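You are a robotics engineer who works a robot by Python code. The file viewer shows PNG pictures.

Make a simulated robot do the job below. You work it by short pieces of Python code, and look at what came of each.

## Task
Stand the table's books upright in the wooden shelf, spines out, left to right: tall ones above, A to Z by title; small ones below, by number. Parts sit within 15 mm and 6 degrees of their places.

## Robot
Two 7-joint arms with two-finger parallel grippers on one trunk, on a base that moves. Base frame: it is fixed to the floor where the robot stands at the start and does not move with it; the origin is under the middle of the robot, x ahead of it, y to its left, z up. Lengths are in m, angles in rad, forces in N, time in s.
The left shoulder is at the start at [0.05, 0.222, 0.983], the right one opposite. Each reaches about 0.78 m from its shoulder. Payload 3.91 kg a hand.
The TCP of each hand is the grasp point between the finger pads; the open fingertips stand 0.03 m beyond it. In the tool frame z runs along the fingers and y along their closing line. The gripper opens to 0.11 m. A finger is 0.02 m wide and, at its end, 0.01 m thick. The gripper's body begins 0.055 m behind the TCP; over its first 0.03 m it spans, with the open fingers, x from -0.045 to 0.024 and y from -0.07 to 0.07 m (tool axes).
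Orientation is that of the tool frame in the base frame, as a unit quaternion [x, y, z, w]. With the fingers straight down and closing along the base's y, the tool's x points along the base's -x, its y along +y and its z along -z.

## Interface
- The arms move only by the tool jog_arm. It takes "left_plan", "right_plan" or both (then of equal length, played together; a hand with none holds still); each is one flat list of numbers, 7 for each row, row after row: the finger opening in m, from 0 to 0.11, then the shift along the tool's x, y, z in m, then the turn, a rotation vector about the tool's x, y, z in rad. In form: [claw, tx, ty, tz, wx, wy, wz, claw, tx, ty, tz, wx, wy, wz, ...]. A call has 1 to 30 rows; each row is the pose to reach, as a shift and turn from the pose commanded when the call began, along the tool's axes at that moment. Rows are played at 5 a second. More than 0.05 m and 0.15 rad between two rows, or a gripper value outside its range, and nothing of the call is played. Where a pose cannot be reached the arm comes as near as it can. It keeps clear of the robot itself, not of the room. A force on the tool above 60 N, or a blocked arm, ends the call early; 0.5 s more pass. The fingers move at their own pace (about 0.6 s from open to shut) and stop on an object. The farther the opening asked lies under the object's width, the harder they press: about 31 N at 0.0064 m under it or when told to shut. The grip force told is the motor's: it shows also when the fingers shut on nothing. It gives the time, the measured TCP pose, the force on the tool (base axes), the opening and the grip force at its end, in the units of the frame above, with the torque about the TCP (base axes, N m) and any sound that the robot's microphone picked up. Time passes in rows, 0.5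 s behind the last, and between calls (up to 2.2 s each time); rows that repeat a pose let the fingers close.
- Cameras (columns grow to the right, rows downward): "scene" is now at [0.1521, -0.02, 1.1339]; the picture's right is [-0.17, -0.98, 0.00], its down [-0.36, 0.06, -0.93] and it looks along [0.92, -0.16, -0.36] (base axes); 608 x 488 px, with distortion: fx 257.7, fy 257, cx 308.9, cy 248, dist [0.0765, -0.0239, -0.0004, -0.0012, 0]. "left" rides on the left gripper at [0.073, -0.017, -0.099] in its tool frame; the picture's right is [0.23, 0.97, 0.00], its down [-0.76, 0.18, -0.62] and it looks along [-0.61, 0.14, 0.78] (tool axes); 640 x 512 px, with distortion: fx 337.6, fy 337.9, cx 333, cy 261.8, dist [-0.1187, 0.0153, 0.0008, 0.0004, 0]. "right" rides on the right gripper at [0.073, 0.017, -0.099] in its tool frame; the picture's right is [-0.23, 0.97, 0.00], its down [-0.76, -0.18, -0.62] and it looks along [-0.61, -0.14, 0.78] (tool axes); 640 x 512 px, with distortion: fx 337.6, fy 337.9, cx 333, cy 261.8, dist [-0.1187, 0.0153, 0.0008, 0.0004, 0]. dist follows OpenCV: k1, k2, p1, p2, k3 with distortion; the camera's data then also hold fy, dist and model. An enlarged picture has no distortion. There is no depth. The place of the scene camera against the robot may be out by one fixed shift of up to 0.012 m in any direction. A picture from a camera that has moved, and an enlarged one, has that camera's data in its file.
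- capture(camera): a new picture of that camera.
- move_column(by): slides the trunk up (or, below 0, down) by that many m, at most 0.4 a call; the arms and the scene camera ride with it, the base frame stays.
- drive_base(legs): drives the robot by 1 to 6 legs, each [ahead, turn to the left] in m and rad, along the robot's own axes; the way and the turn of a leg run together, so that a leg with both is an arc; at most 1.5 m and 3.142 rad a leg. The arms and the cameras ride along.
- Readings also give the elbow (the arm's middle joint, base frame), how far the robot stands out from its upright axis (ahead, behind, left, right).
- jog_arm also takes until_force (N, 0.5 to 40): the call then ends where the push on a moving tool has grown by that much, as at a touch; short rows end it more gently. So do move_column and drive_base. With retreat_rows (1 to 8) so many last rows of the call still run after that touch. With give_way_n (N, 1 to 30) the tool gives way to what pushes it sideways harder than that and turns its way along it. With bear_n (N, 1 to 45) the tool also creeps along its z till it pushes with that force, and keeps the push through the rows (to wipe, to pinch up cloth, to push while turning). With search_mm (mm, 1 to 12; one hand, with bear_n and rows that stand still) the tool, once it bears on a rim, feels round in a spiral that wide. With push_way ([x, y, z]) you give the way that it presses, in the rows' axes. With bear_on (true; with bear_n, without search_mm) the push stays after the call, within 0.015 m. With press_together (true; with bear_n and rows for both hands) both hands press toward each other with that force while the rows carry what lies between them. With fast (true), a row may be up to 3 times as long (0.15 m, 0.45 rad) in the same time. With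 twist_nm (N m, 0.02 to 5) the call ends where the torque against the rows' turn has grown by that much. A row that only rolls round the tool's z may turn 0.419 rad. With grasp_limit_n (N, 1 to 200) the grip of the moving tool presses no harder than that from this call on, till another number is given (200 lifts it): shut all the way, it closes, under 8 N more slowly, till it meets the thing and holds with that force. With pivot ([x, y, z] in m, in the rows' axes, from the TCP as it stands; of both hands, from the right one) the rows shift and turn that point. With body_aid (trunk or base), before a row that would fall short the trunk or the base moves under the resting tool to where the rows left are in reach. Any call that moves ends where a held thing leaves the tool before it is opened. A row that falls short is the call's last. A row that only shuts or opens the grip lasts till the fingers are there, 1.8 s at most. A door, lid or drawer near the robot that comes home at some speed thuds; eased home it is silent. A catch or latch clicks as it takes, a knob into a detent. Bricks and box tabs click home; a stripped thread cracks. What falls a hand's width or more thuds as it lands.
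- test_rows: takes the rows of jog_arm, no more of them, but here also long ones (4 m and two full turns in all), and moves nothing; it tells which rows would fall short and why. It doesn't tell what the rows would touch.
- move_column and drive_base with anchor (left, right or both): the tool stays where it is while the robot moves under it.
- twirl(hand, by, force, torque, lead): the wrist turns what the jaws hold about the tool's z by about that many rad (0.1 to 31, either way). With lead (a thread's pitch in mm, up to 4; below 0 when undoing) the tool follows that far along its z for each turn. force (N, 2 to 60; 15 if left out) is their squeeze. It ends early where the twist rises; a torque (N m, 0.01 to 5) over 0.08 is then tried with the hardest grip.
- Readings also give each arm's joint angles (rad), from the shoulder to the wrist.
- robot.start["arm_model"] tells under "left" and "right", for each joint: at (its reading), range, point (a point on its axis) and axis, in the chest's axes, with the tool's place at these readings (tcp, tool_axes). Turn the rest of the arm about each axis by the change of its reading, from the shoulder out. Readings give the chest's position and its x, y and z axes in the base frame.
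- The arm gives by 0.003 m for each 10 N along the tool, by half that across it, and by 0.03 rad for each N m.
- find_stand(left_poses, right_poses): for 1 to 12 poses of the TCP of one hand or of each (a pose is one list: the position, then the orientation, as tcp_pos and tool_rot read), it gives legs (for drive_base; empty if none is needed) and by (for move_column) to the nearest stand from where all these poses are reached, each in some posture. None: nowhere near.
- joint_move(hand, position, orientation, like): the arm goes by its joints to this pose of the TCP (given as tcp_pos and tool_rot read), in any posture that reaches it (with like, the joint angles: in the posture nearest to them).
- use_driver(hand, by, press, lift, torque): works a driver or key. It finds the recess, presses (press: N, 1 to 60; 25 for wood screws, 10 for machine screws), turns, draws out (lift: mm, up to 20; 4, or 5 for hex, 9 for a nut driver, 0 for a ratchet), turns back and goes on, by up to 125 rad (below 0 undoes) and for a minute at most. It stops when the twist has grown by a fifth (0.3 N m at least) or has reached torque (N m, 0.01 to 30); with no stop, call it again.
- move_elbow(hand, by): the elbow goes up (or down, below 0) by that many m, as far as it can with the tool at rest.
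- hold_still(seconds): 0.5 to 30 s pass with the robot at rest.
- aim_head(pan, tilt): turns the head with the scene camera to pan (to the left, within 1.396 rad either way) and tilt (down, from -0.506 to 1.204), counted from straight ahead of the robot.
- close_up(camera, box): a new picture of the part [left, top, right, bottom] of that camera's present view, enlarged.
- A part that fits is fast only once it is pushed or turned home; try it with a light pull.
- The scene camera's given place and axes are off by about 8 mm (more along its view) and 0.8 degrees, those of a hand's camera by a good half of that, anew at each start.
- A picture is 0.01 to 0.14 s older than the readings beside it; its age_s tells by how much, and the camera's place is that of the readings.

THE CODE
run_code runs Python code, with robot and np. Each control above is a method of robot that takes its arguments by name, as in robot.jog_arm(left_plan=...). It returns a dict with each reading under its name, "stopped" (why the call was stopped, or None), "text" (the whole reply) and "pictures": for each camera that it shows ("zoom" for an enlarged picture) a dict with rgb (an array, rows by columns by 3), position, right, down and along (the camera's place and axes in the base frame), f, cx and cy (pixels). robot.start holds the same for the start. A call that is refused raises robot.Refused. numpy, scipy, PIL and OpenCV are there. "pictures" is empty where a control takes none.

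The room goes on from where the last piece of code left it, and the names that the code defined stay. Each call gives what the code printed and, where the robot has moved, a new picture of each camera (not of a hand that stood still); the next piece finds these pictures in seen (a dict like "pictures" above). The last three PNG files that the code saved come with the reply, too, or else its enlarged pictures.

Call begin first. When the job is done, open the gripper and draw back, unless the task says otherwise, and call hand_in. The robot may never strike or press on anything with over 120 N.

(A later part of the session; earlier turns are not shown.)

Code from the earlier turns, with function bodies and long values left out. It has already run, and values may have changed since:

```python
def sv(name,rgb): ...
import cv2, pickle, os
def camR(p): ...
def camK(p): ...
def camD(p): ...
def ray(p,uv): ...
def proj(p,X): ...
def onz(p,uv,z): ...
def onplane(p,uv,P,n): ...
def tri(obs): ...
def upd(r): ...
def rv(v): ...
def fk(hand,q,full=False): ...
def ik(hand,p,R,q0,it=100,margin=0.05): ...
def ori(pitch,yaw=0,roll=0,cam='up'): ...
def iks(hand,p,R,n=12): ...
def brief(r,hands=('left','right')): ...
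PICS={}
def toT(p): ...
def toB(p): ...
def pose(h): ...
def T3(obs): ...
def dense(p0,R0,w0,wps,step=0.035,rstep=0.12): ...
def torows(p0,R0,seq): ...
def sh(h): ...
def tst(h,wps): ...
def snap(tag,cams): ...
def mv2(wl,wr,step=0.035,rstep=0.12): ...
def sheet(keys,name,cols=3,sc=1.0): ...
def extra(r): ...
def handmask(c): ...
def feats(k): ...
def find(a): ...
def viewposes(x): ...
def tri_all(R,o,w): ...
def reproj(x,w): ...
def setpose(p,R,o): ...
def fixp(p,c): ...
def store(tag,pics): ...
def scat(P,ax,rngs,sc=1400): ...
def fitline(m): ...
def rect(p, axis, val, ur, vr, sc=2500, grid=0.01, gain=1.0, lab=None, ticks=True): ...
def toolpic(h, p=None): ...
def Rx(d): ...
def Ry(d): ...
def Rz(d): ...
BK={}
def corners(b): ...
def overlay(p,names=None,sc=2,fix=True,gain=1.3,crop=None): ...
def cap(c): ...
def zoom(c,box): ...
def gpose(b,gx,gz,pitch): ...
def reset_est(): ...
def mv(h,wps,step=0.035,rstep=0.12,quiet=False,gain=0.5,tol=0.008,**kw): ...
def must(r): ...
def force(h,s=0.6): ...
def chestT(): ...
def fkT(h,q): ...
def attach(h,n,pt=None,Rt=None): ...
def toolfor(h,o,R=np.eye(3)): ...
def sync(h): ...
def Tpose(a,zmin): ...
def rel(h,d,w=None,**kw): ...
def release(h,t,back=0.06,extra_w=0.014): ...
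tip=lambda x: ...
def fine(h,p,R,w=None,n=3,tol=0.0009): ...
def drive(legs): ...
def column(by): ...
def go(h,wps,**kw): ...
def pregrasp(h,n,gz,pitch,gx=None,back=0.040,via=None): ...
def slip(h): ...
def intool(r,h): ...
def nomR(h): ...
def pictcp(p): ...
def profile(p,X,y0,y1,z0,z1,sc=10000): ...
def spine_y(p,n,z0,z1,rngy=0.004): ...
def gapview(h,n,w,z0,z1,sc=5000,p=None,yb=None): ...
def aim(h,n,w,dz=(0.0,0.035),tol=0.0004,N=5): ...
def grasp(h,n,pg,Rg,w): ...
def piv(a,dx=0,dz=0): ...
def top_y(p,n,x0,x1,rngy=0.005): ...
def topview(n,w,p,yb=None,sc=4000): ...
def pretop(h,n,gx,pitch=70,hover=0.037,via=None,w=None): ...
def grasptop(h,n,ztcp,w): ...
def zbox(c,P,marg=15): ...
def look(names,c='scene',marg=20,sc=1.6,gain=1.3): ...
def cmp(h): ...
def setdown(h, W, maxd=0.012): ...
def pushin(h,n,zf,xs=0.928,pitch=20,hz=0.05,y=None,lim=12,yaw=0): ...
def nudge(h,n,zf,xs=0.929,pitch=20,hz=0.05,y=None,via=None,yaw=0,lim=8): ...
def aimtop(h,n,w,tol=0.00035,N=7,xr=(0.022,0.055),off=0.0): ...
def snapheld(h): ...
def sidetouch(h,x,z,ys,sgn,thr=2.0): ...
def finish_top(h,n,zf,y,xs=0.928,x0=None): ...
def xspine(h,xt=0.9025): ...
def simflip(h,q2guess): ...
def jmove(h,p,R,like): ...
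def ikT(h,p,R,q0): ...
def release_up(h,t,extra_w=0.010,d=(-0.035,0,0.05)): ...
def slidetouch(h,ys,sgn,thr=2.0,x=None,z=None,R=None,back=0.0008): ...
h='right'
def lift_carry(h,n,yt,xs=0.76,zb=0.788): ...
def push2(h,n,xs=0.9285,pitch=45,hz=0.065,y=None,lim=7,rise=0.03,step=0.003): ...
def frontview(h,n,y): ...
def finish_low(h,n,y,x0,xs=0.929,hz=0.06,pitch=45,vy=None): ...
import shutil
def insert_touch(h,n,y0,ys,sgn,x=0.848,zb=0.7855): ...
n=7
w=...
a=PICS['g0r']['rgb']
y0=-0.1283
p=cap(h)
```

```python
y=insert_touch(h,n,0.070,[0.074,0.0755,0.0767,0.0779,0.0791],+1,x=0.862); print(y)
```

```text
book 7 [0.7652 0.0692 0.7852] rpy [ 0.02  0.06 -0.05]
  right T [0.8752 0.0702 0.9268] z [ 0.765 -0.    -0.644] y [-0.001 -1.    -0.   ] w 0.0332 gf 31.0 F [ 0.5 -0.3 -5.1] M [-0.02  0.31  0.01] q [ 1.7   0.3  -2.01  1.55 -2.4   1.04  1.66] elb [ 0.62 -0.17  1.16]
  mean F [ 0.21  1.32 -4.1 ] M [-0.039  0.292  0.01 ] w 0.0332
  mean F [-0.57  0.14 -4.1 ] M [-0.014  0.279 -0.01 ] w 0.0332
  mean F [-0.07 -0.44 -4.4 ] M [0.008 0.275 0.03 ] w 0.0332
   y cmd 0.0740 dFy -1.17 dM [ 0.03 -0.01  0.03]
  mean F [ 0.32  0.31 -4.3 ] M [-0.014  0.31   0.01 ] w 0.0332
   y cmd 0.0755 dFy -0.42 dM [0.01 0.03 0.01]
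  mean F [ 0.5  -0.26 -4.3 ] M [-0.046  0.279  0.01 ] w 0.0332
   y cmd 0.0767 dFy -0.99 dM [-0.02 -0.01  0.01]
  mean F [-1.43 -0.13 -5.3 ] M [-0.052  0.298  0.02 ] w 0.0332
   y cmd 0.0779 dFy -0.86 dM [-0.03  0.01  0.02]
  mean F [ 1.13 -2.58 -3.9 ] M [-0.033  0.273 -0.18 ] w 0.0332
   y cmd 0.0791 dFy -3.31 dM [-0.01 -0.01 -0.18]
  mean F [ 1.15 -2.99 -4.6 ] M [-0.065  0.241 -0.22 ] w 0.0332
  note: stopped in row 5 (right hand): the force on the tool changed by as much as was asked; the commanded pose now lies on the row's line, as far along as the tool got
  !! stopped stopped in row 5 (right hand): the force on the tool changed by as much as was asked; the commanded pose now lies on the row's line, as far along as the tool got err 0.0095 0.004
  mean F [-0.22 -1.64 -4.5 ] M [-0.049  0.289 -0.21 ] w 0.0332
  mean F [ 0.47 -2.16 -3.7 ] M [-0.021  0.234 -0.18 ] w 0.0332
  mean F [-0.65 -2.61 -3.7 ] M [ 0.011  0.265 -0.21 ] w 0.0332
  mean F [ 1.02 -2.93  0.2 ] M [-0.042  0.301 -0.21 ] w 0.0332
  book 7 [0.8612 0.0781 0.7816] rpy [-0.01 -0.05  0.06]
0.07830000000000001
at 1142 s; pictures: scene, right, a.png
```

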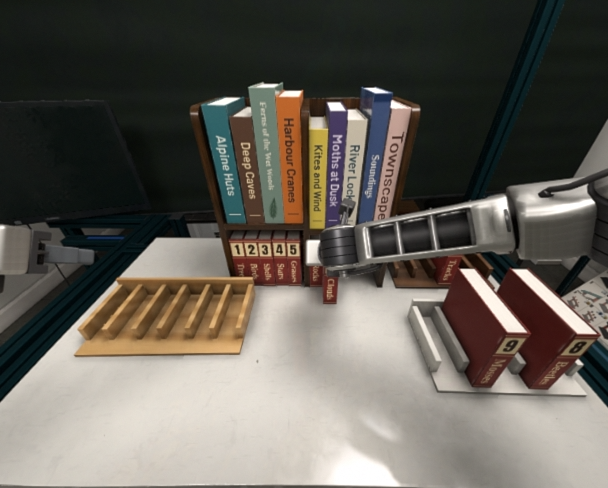

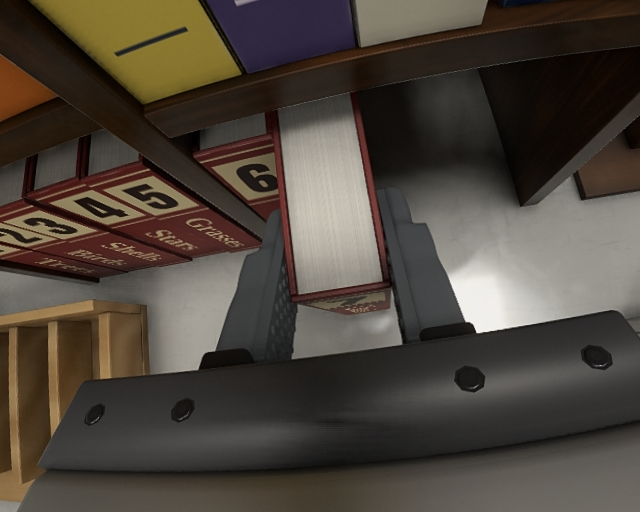

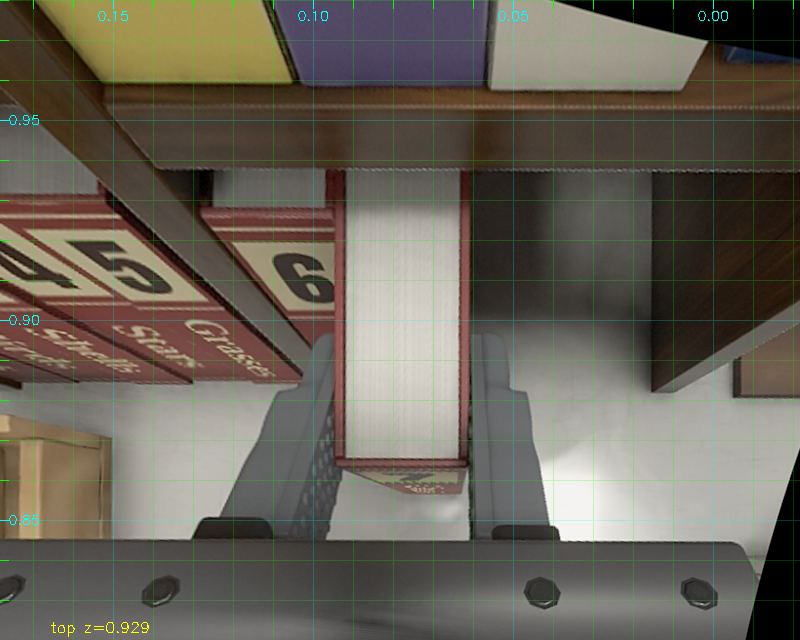

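```python
must(rel(h,[0,-0.0008,0],gain=0,quiet=True))
ok=finish_low(h,n,0.0775,0.863,xs=0.9275,vy=0.06); print(ok)
shutil.copy('a.png','c.png')
if BK[n]['o'][0]>0.921:
    n=8
    pt,w,dy=pretop(h,n,0.033,pitch=55,hover=0.037,w=0.042,via=[([0.78,0.05,1.0],ori(50),0.042),([0.72,-0.08,1.04],ori(55),0.042),([0.70,-0.24,1.04],ori(55),0.042)]); sh(h)
```

```text
book 7 [0.8612 0.0781 0.7816] rpy [-0.01 -0.05  0.06]
  right T [0.8996 0.0783 0.8569] z [ 0.713  0.003 -0.701] y [ 0.006 -1.     0.001] w 0.0047 gf 0.2 F [-1.8 -0.3  0.3] M [ 0.    0.02 -0.01] q [ 1.58  0.18 -2.06  1.28 -2.33  0.89  1.58] elb [ 0.62 -0.14  1.11]
  spine now [0.9268 0.0775 0.78  ]
True
  aim 8 dy -0.0016 pages 0.0280 y -0.2710
  aim 8 dy -0.0008 pages 0.0280 y -0.2712
  aim 8 dy 0.0004 pages 0.0280 y -0.2715
  aim 8 dy 0.0004 pages 0.0280 y -0.2715
  aim 8 dy -0.0004 pages 0.0282 y -0.2721
  aim 8 dy -0.0005 pages 0.0282 y -0.2721
  aim 8 dy -0.0005 pages 0.0282 y -0.2722
  right T [ 0.6979 -0.2702  0.9752] z [ 0.572 -0.001 -0.82 ] y [ 0.001 -1.     0.002] w 0.0417 gf 0.1 F [-0.1 -0.6 -0.4] M [-0.    0.04 -0.02] q [ 2.01  1.62 -1.97  2.15 -1.91  1.1   0.61] elb [ 0.33 -0.4   1.12]
at 1163 s; pictures: scene, right, b.png, c.png, a.png
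```

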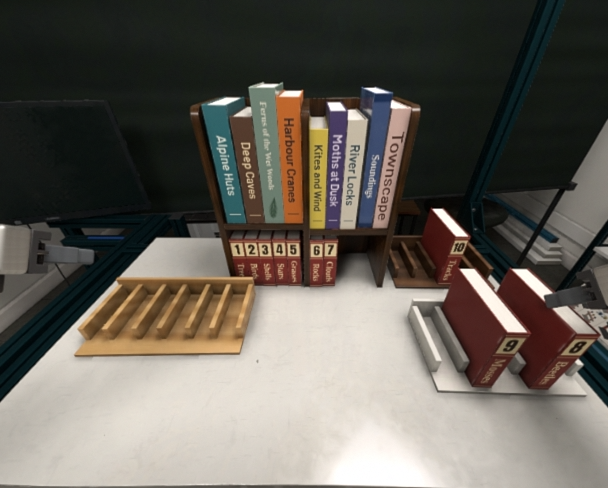

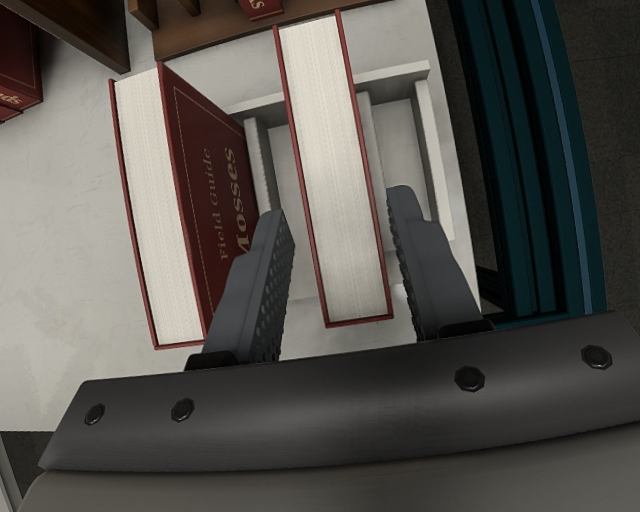

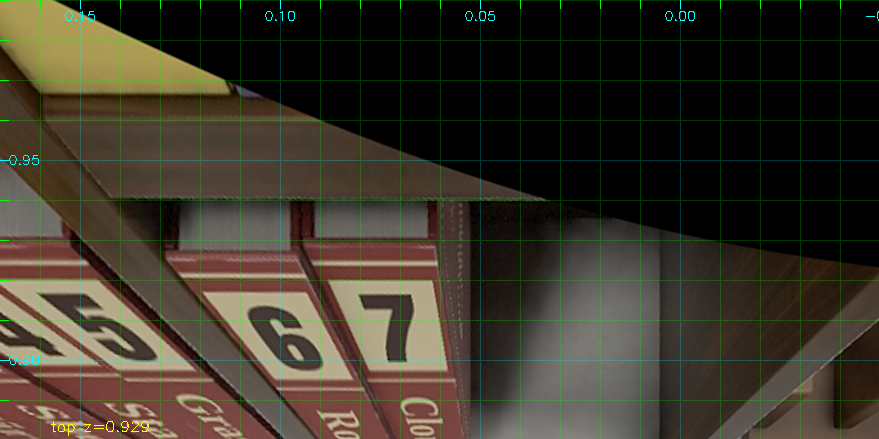

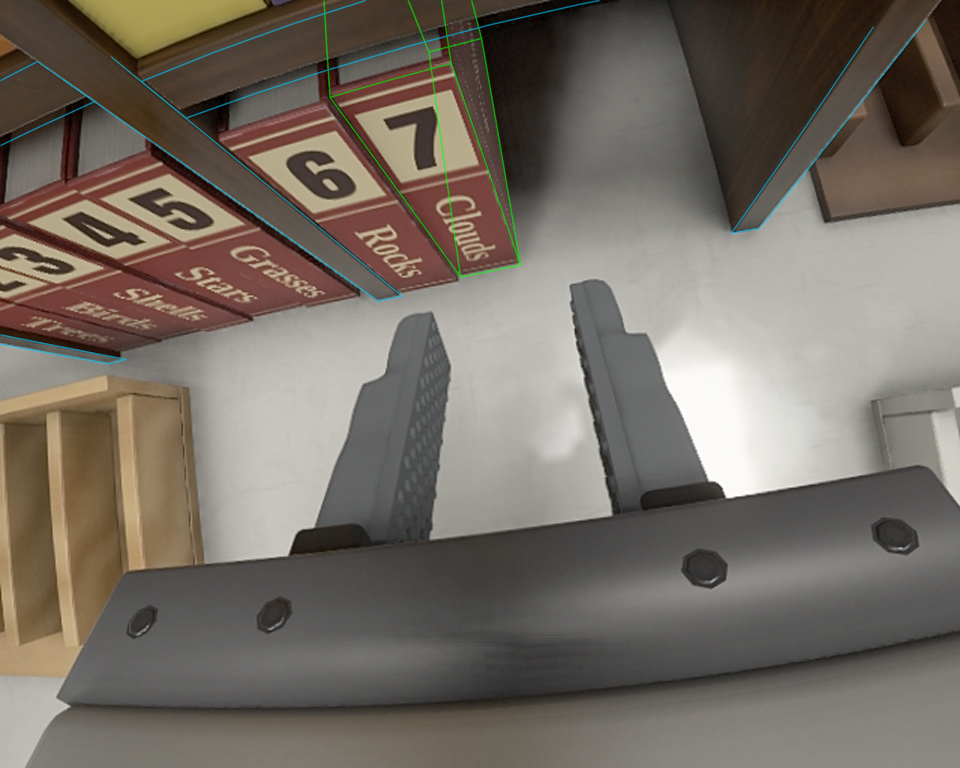

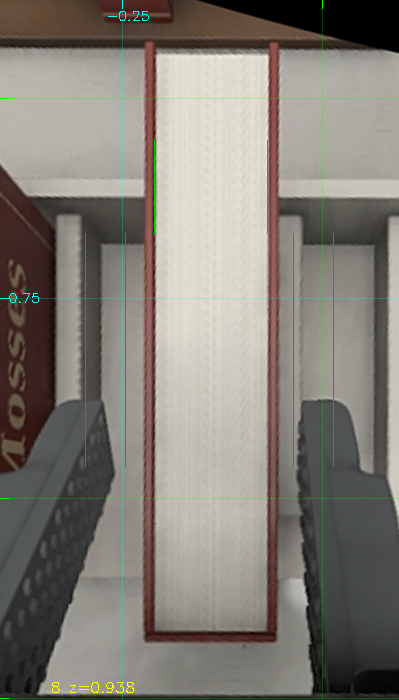

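```python
grasptop(h,n,0.946,w); snapheld(h)
lift_carry(h,n,0.037,xs=0.765,zb=0.7865)
y=insert_touch(h,n,0.037,[0.041,0.0425,0.0437,0.0449,0.0461],+1); print(y)
```

```text
right T [ 0.697  -0.2713  0.9471] z [ 0.572 -0.    -0.82 ] y [ 0.003 -1.     0.002] w 0.0335 gf 30.7 F [-0.1 -0.3  0.1] M [-0.04 -0.   -0.02] q [ 1.94  1.62 -2.02  2.15 -1.98  1.01  0.65] elb [ 0.33 -0.4   1.12]
  mean F [-0.1  -0.35 -4.5 ] M [-0.016  0.184 -0.01 ] w 0.0335
  right T [0.7972 0.0371 0.944 ] z [ 0.573  0.001 -0.82 ] y [-0.    -1.    -0.001] w 0.0335 gf 30.9 F [-0.2 -0.4 -4.7] M [-0.    0.17  0.  ] q [ 1.8   0.48 -1.93  1.82 -2.07  1.17  1.51] elb [ 0.59 -0.22  1.18]
  book 8 [0.7649 0.0373 0.7865] rpy [ 0.07 -0.04 -0.01]
  book 8 [0.7635 0.0378 0.7856] rpy [ 0.06  0.07 -0.02]
  right T [0.8808 0.0354 0.9445] z [ 0.571  0.001 -0.821] y [-0.    -1.    -0.001] w 0.0335 gf 31.6 F [ 0.4  0.3 -5.9] M [ 0.02  0.18 -0.01] q [ 1.73  0.37 -1.9   1.43 -1.97  1.06  1.24] elb [ 0.61 -0.19  1.17]
  mean F [ 0.36  0.53 -4.4 ] M [-0.016  0.184  0.02 ] w 0.0335
  mean F [-0.32 -0.31 -3.8 ] M [-0.006  0.187 -0.05 ] w 0.0335
  mean F [ 0.57  0.18 -4.8 ] M [-0.013  0.174 -0.01 ] w 0.0335
   y cmd 0.0410 dFy 0.07 dM [-0.   -0.01  0.01]
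  mean F [ 0.45  0.25 -3.8 ] M [0.003 0.19  0.   ] w 0.0335
   y cmd 0.0425 dFy 0.13 dM [0.01 0.   0.02]
  mean F [ 0.29  0.09 -5.  ] M [ 0.006  0.18  -0.01 ] w 0.0335
   y cmd 0.0437 dFy -0.02 dM [ 0.02 -0.01  0.01]
  mean F [ 0.23 -1.4  -4.7 ] M [-0.127  0.17  -0.07 ] w 0.0335
   y cmd 0.0449 dFy -1.51 dM [-0.12 -0.02 -0.06]
  mean F [-0.04 -2.53 -3.8 ] M [-0.212  0.206 -0.08 ] w 0.0335
   y cmd 0.0461 dFy -2.64 dM [-0.2   0.02 -0.06]
  mean F [-0.43 -0.97 -4.5 ] M [-0.259  0.191 -0.06 ] w 0.0335
  note: stopped in row 8 (right hand): the force on the tool changed by as much as was asked; the commanded pose now lies on the row's line, as far along as the tool got
  !! stopped stopped in row 8 (right hand): the force on the tool changed by as much as was asked; the commanded pose now lies on the row's line, as far along as the tool got err 0.0092 0.003
  mean F [ 0.05 -0.51 -2.1 ] M [-0.064  0.169 -0.06 ] w 0.0335
  mean F [ 0.19  0.06 -2.2 ] M [-0.068  0.115  0.01 ] w 0.0335
  mean F [ 0.44 -0.39  0.2 ] M [-0.174  0.186 -0.04 ] w 0.0335
  book 8 [0.8492 0.0445 0.781 ] rpy [-0.14 -0.11 -0.1 ]
0.0453
at 1197 s; pictures: scene, right, a.png
```

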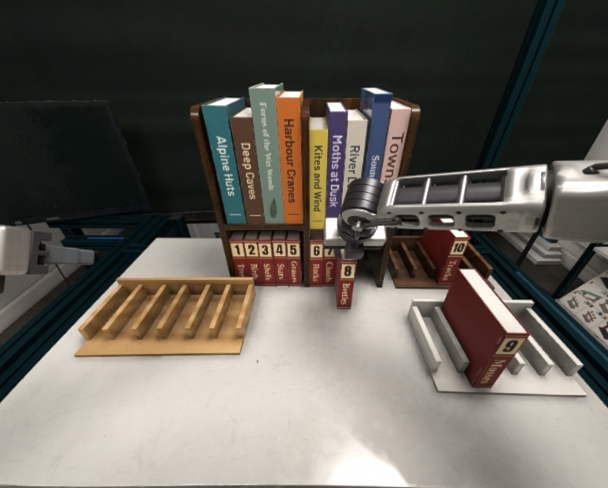

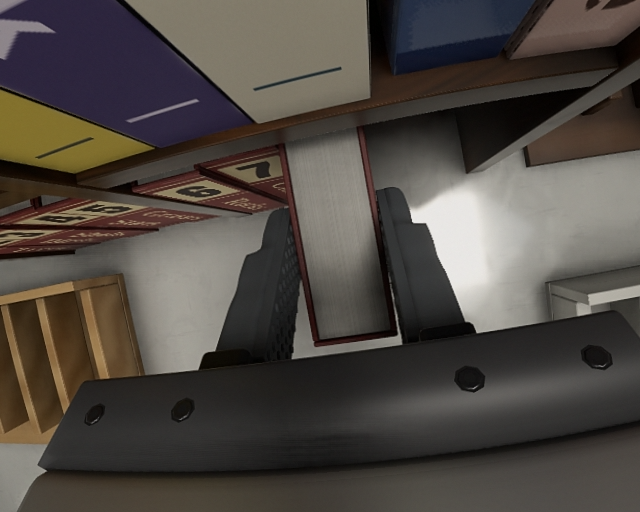

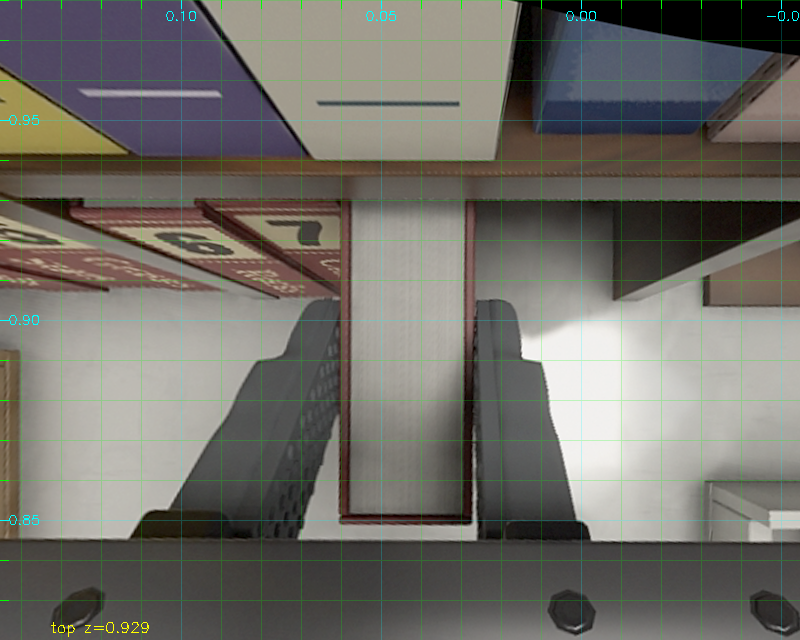

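```python
must(rel(h,[0,-0.0006,0],gain=0,quiet=True))
ok=finish_low(h,n,0.0442,0.849,xs=0.9275,vy=0.027); print(ok)
shutil.copy('a.png','c.png')
if BK[n]['o'][0]>0.921:
    n=9
    pt,w,dy=pretop(h,n,0.033,pitch=55,hover=0.037,w=0.042,via=[([0.78,0.02,1.0],ori(50),0.042),([0.72,-0.10,1.04],ori(55),0.042)]); sh(h)
```

```text
book 8 [0.8492 0.0445 0.781 ] rpy [-0.14 -0.11 -0.1 ]
  right T [0.9006 0.0421 0.8557] z [ 0.706  0.003 -0.708] y [-0.    -1.    -0.004] w 0.0048 gf 0.1 F [-4.1  0.1  5.4] M [ 0.03 -0.17  0.  ] q [ 1.55  0.29 -2.02  1.34 -2.38  0.88  1.54] elb [ 0.61 -0.17  1.11]
  spine now [0.9278 0.0442 0.78  ]
True
  aim 9 dy -0.0026 pages 0.0282 y -0.1751
  aim 9 dy 0.0005 pages 0.0282 y -0.1757
  aim 9 dy 0.0004 pages 0.0282 y -0.1757
  aim 9 dy -0.0008 pages 0.0282 y -0.1761
  aim 9 dy -0.0006 pages 0.0282 y -0.1761
  aim 9 dy 0.0003 pages 0.0280 y -0.1768
  right T [ 0.6992 -0.1769  0.9755] z [ 0.575 -0.003 -0.818] y [ 0.002 -1.     0.005] w 0.0415 gf 0.0 F [-1.   0.2  0.6] M [ 0.    0.   -0.02] q [ 1.97  1.38 -1.99  2.3  -2.06  1.15  1.04] elb [ 0.4  -0.39  1.15]
at 1217 s; pictures: scene, right, b.png, c.png, a.png
```

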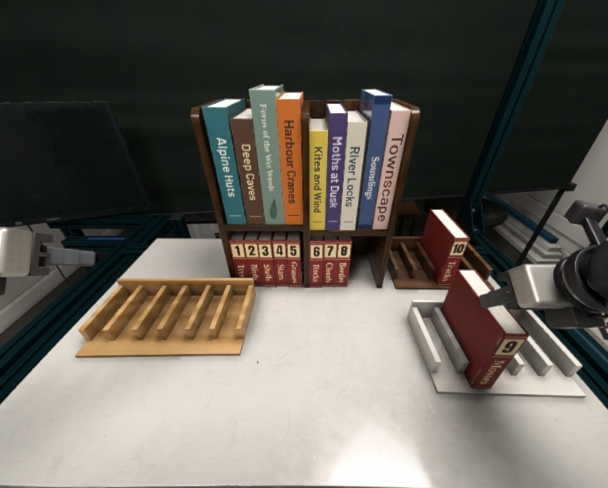

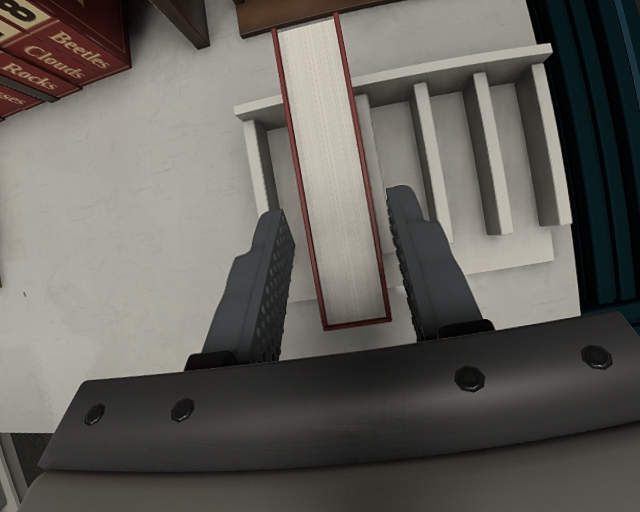

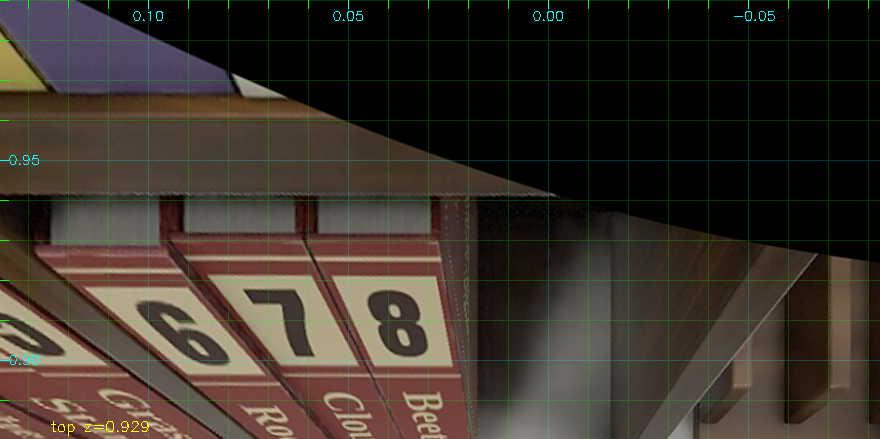

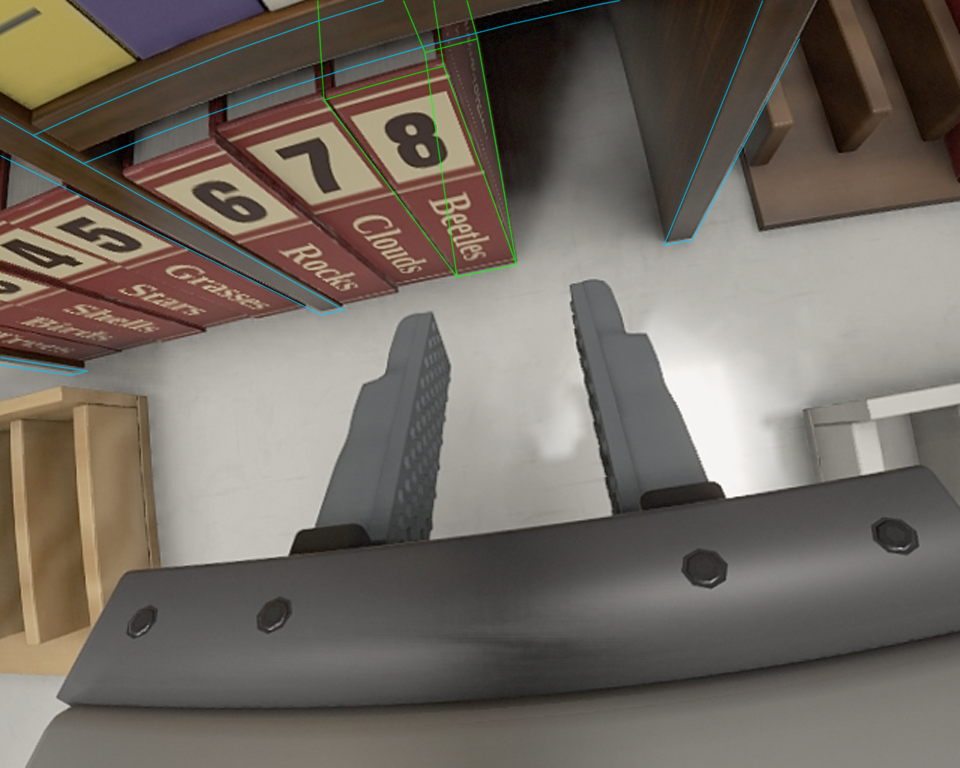

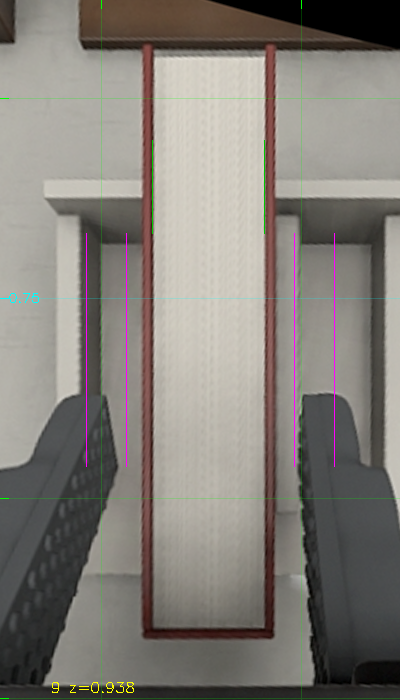

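```python
grasptop(h,n,0.946,w); snapheld(h)
lift_carry(h,n,0.004,xs=0.765,zb=0.7865)
y=insert_touch(h,n,0.004,[0.008,0.0094,0.0106,0.0118,0.013],+1); print(y)
```

```text
right T [ 0.6986 -0.1768  0.9445] z [ 0.575  0.003 -0.818] y [ 0.006 -1.     0.   ] w 0.0334 gf 30.8 F [0.1 0.1 0.2] M [-0.02 -0.05 -0.02] q [ 1.88  1.38 -2.03  2.3  -2.17  1.08  1.09] elb [ 0.4  -0.39  1.15]
  mean F [ 0.25 -0.45 -4.9 ] M [ 0.003  0.158 -0.03 ] w 0.0334
  right T [0.7985 0.0048 0.9428] z [ 0.575 -0.004 -0.818] y [-0.005 -1.     0.001] w 0.0334 gf 30.6 F [-0.3 -0.1 -4.3] M [-0.02  0.2   0.04] q [ 1.87  0.56 -2.03  1.87 -2.06  1.09  1.5 ] elb [ 0.58 -0.25  1.19]
  book 9 [0.7654 0.0049 0.7864] rpy [-0.05 -0.06 -0.31]
  book 9 [0.7668 0.0033 0.7862] rpy [-0.05 -0.02  0.07]
  right T [0.8818 0.0036 0.9411] z [ 0.572 -0.    -0.82 ] y [ 0.003 -1.     0.002] w 0.0334 gf 30.6 F [ 0.   0.9 -4.5] M [-0.02  0.21  0.02] q [ 1.8   0.44 -2.    1.47 -1.92  0.97  1.22] elb [ 0.6  -0.21  1.18]
  mean F [ 0.15 -0.48 -4.2 ] M [-0.012  0.206 -0.02 ] w 0.0334
  mean F [ 0.22 -0.04 -4.6 ] M [-0.019  0.193 -0.01 ] w 0.0334
  mean F [-0.08  0.6  -5.3 ] M [-0.003  0.177  0.   ] w 0.0334
   y cmd 0.0080 dFy 0.86 dM [ 0.01 -0.02  0.02]
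  mean F [-0.41 -0.02 -4.7 ] M [-0.009  0.196 -0.01 ] w 0.0334
   y cmd 0.0094 dFy 0.23 dM [ 0.01 -0.    0.  ]
  mean F [-0.12 -1.61 -4.7 ] M [-0.278  0.185 -0.09 ] w 0.0334
   y cmd 0.0106 dFy -1.35 dM [-0.26 -0.01 -0.08]
  mean F [ 0.01 -1.04 -5.7 ] M [-0.237  0.219 -0.06 ] w 0.0334
  note: stopped in row 8 (right hand): the force on the tool changed by as much as was asked; the commanded pose now lies on the row's line, as far along as the tool got
  !! stopped stopped in row 8 (right hand): the force on the tool changed by as much as was asked; the commanded pose now lies on the row's line, as far along as the tool got err 0.0078 0.004
  mean F [-0.1  -0.35 -4.4 ] M [-0.115  0.132 -0.05 ] w 0.0334
  mean F [ 0.67  0.21 -1.  ] M [-0.043  0.07  -0.02 ] w 0.0334
  mean F [-0.69  0.2  -0.6 ] M [-0.072  0.03   0.02 ] w 0.0334
  book 9 [0.8505 0.0104 0.781 ] rpy [ 0.31 -0.22  0.16]
0.0098
at 1248 s; pictures: scene, right, a.png
```

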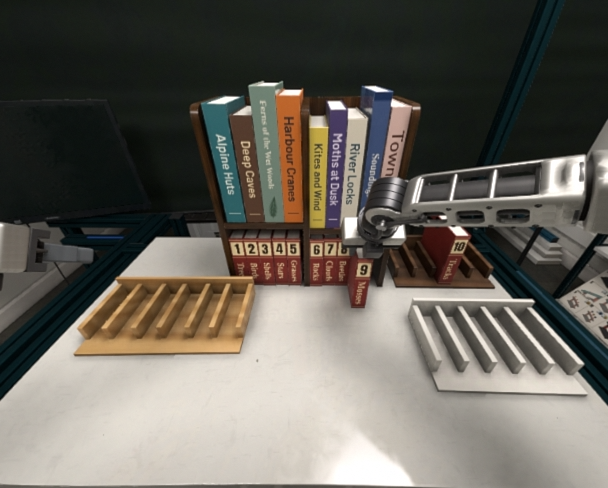

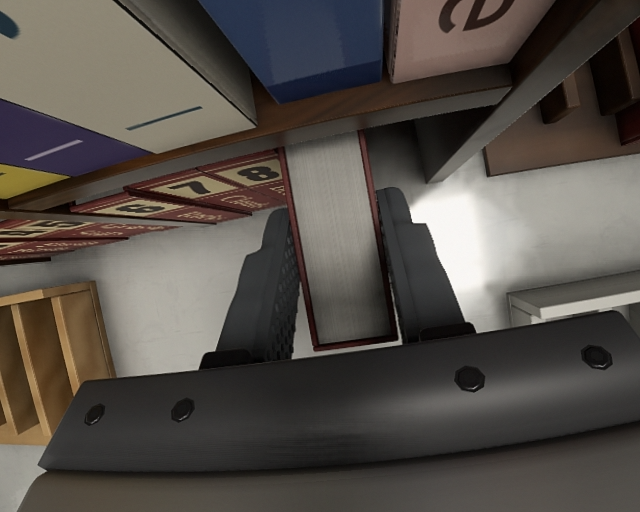

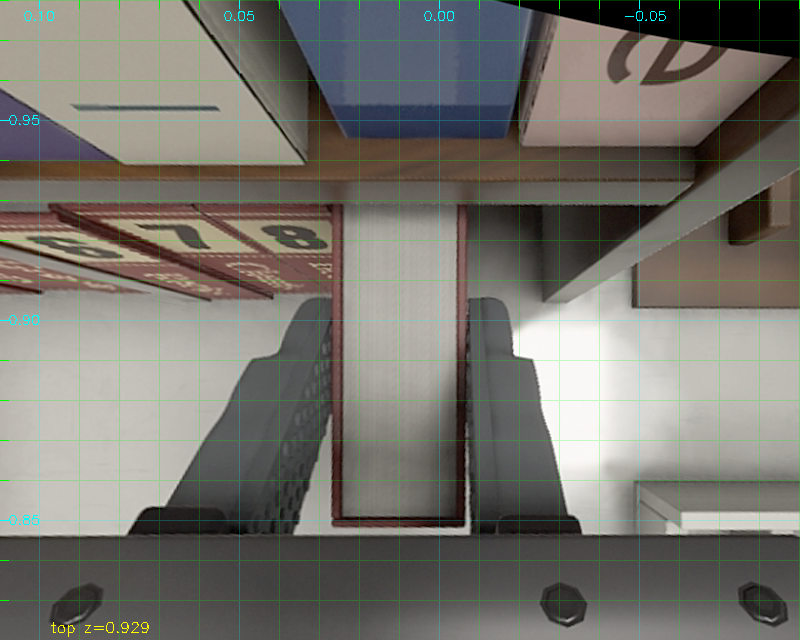

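```python
ok=finish_low(h,n,0.0102,0.849,xs=0.927,hz=0.065,vy=-0.007); print(ok)
shutil.copy('a.png','c.png')
go(h,[([0.85,-0.017,0.90],ori(42),0.06)],quiet=True)
p=cap(h); sv('b.png',rect(p,'z',0.780,(0.05,-0.09),(1.09,0.90),sc=4000,gain=2.4,lab='floor'))
if BK[n]['o'][0]>0.921:
    n=10
    pt,w,dy=pretop(h,n,0.033,pitch=55,hover=0.037,w=0.042,via=[([0.79,-0.03,1.0],ori(50),0.042),([0.80,-0.20,1.04],ori(55),0.042)]); sh(h)
```

```text
book 9 [0.8505 0.0104 0.781 ] rpy [ 0.31 -0.22  0.16]
  right T [0.8992 0.0123 0.8623] z [ 0.71  -0.003 -0.704] y [-0.004 -1.    -0.   ] w 0.0048 gf 0.5 F [-1.4 -0.  -0.2] M [-0.02 -0.02 -0.01] q [ 1.64  0.36 -2.12  1.41 -2.34  0.83  1.58] elb [ 0.61 -0.19  1.13]
  spine now [0.9264 0.0102 0.78  ]
True
  aim 10 dy -0.0010 pages 0.0280 y -0.2230
  aim 10 dy -0.0010 pages 0.0280 y -0.2236
  aim 10 dy 0.0001 pages 0.0280 y -0.2224
  right T [ 0.9601 -0.2224  0.9756] z [ 0.573  0.    -0.819] y [ 0.003 -1.     0.002] w 0.0419 gf 0.1 F [-0.  -0.2  0.3] M [ 0.03  0.03 -0.02] q [ 1.78  0.66 -2.    0.94 -1.44  0.84  0.31] elb [ 0.57 -0.27  1.17]
at 1269 s; pictures: scene, right, c.png, b.png, a.png
```

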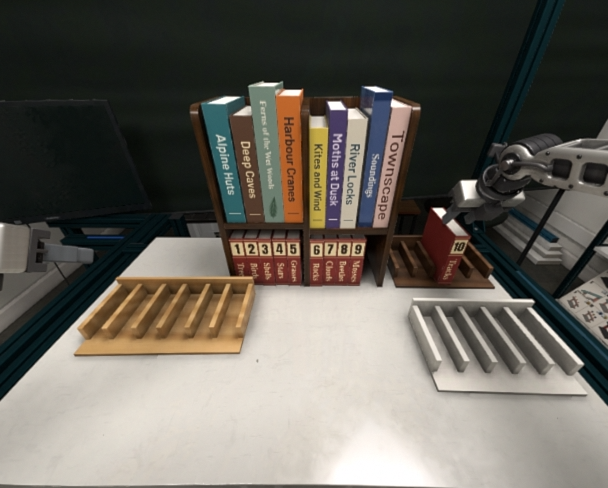

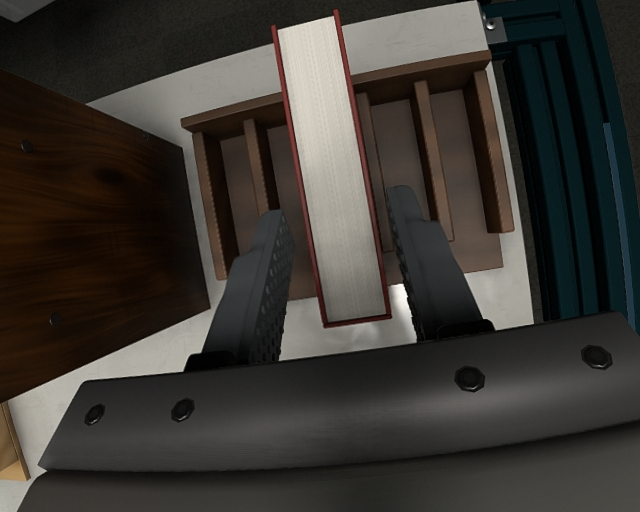

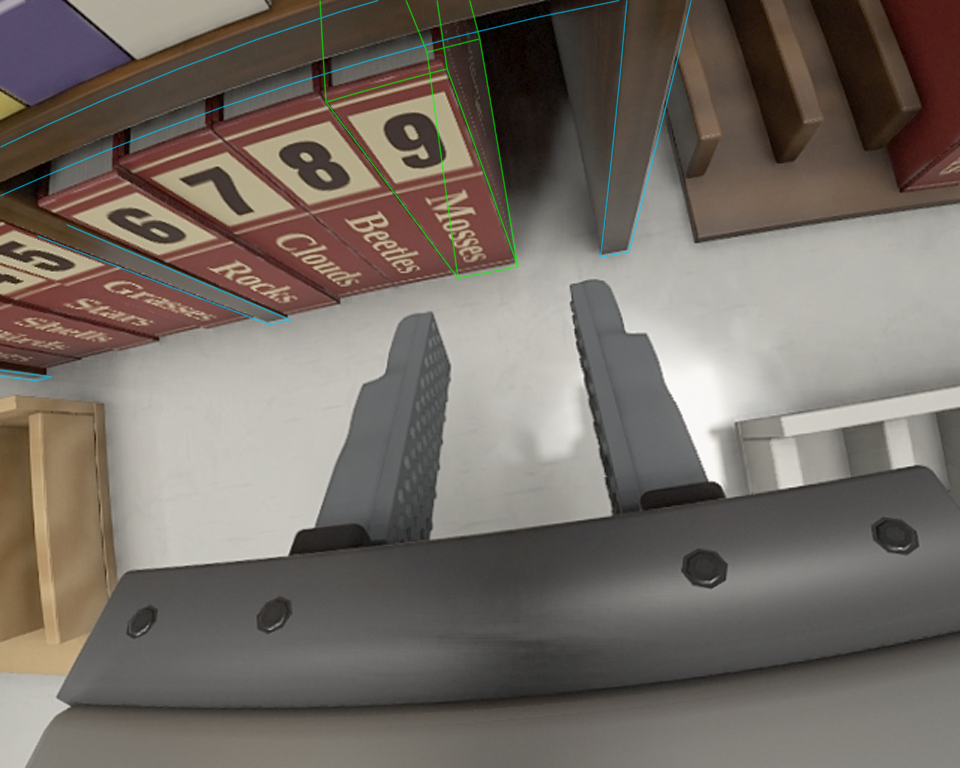

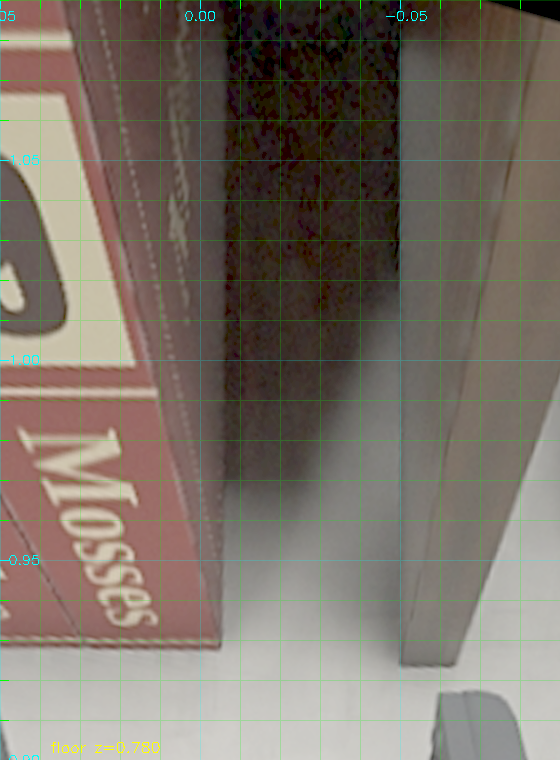

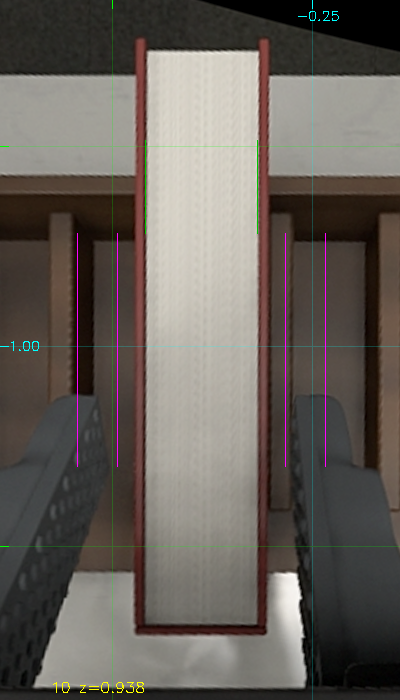

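```python
grasptop(h,n,0.946,w); snapheld(h)
lift_carry(h,n,-0.028,xs=0.765,zb=0.7865)
y=insert_touch(h,n,-0.028,[-0.0255],+1); print(y)
```

```text
right T [ 0.9578 -0.223   0.9461] z [ 0.574 -0.007 -0.819] y [-0.005 -1.     0.006] w 0.0332 gf 31.6 F [-0.1  0.4  0.5] M [-0.02 -0.03 -0.02] q [ 1.72  0.66 -2.01  0.95 -1.47  0.78  0.35] elb [ 0.57 -0.27  1.16]
  mean F [-0.77 -0.56 -5.2 ] M [-0.009  0.196  0.03 ] w 0.0332
  right T [ 0.7981 -0.0273  0.9431] z [ 0.575 -0.001 -0.818] y [ 0.004 -1.     0.004] w 0.0332 gf 30.8 F [ 0.2 -0.4 -4. ] M [ 0.01  0.17 -0.03] q [ 1.96  0.62 -2.14  1.91 -2.04  1.    1.48] elb [ 0.56 -0.26  1.21]
  book 10 [ 0.7659 -0.028   0.786 ] rpy [-0.23 -0.09  0.25]
  book 10 [ 0.7658 -0.0277  0.7855] rpy [-0.23 -0.09  0.25]
  right T [ 0.8799 -0.0274  0.9432] z [ 0.576 -0.008 -0.818] y [-0.007 -1.     0.005] w 0.0332 gf 30.9 F [ 0.4  0.5 -3.9] M [-0.04  0.19  0.01] q [ 1.88  0.49 -2.12  1.52 -1.88  0.9   1.22] elb [ 0.59 -0.23  1.2 ]
  mean F [-0.22  0.04 -5.2 ] M [-0.025  0.212  0.03 ] w 0.0332
  mean F [-0.44  0.07 -4.9 ] M [-0.009  0.196  0.01 ] w 0.0332
  mean F [-0.14 -0.57 -4.4 ] M [-0.019  0.193 -0.01 ] w 0.0332
   y cmd -0.0255 dFy -0.62 dM [-0.   -0.01 -0.03]
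  mean F [ 0.54  0.28 -3.7 ] M [0.01  0.234 0.02 ] w 0.0332
  note: stopped in row 8 (right hand): the force on the tool changed by as much as was asked; the commanded pose now lies on the row's line, as far along as the tool got
  !! stopped stopped in row 8 (right hand): the force on the tool changed by as much as was asked; the commanded pose now lies on the row's line, as far along as the tool got err 0.0076 0.008
  mean F [-0.65 -0.94 -3.2 ] M [-0.047  0.048 -0.02 ] w 0.0332
  mean F [-1.04  0.3  -1.2 ] M [-0.035 -0.022  0.   ] w 0.0332
  mean F [ 0.5  -0.26  3.  ] M [-0.044  0.039  0.01 ] w 0.0332
  book 10 [ 0.8495 -0.0265  0.7797] rpy [-0.16 -0.34  0.13]
-0.0255
at 1297 s; pictures: scene, right, a.png
```

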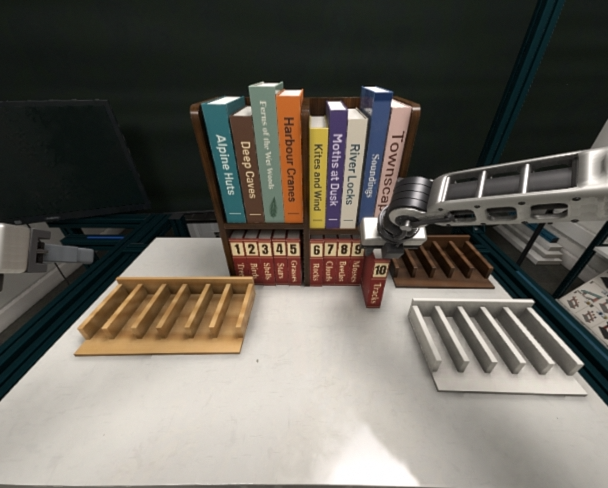

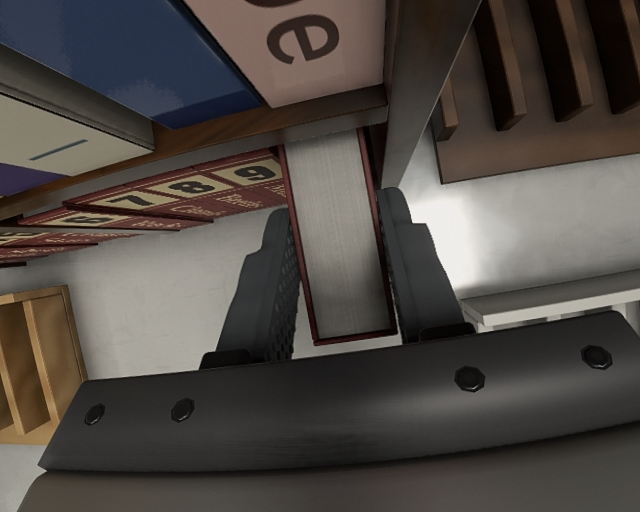

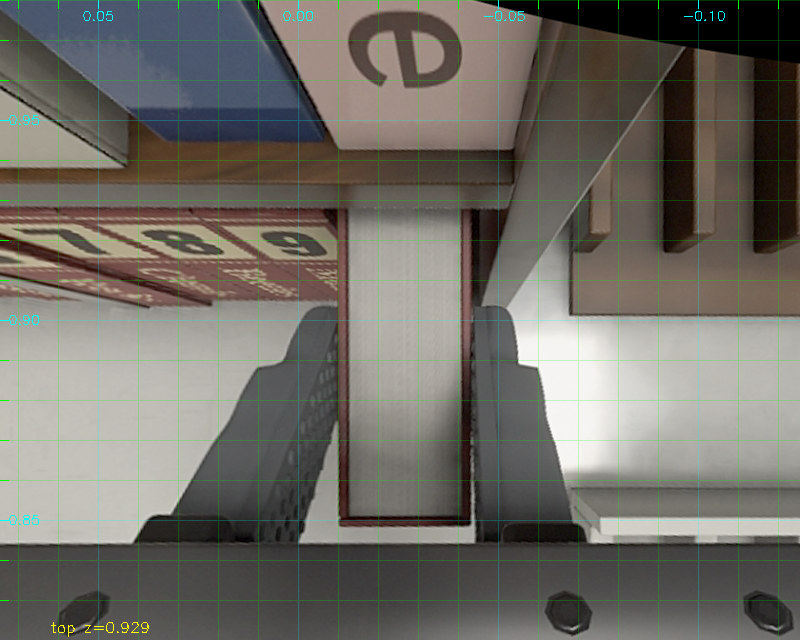

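```python
ok=finish_low(h,n,-0.0265,0.849,xs=0.927,hz=0.075,vy=-0.01); print(ok)
shutil.copy('a.png','c.png')
go(h,[([0.79,-0.03,1.0],ori(50),0.042),([0.70,-0.22,1.10],ori(50),0.08)],quiet=True); sh(h)
z=zoom('scene',[170,70,440,300]); PICS['fin']=z
sv('a.png',cv2.resize((255*(z['rgb']/255.)**(1/1.25)).astype('uint8'),None,fx=1.9,fy=1.9,interpolation=cv2.INTER_CUBIC))
sv('b.png',rect(z,'X',0.928,(0.36,-0.09),(1.25,0.76),sc=2300,gain=1.3,lab='final'))
```

```text
book 10 [ 0.8495 -0.0265  0.7797] rpy [-0.16 -0.34  0.13]
  right T [ 0.8998 -0.0268  0.871 ] z [ 0.709 -0.003 -0.706] y [-0.001 -1.     0.003] w 0.0047 gf 0.1 F [-2.1 -0.9  1.7] M [-0.03 -0.04  0.02] q [ 1.71  0.44 -2.2   1.46 -2.33  0.76  1.58] elb [ 0.6  -0.21  1.15]
  spine now [ 0.927  -0.0265  0.78  ]
True
  right T [ 0.699  -0.2192  1.0969] z [ 0.645 -0.    -0.765] y [-0.001 -1.    -0.   ] w 0.0798 gf 0.1 F [-0.8 -0.7 -0.4] M [-0.01 -0.   -0.03] q [ 2.45  1.46 -2.03  2.2  -1.73  1.33  0.76] elb [ 0.37 -0.4   1.16]
at 1315 s; pictures: scene, right, c.png, a.png, b.png
```

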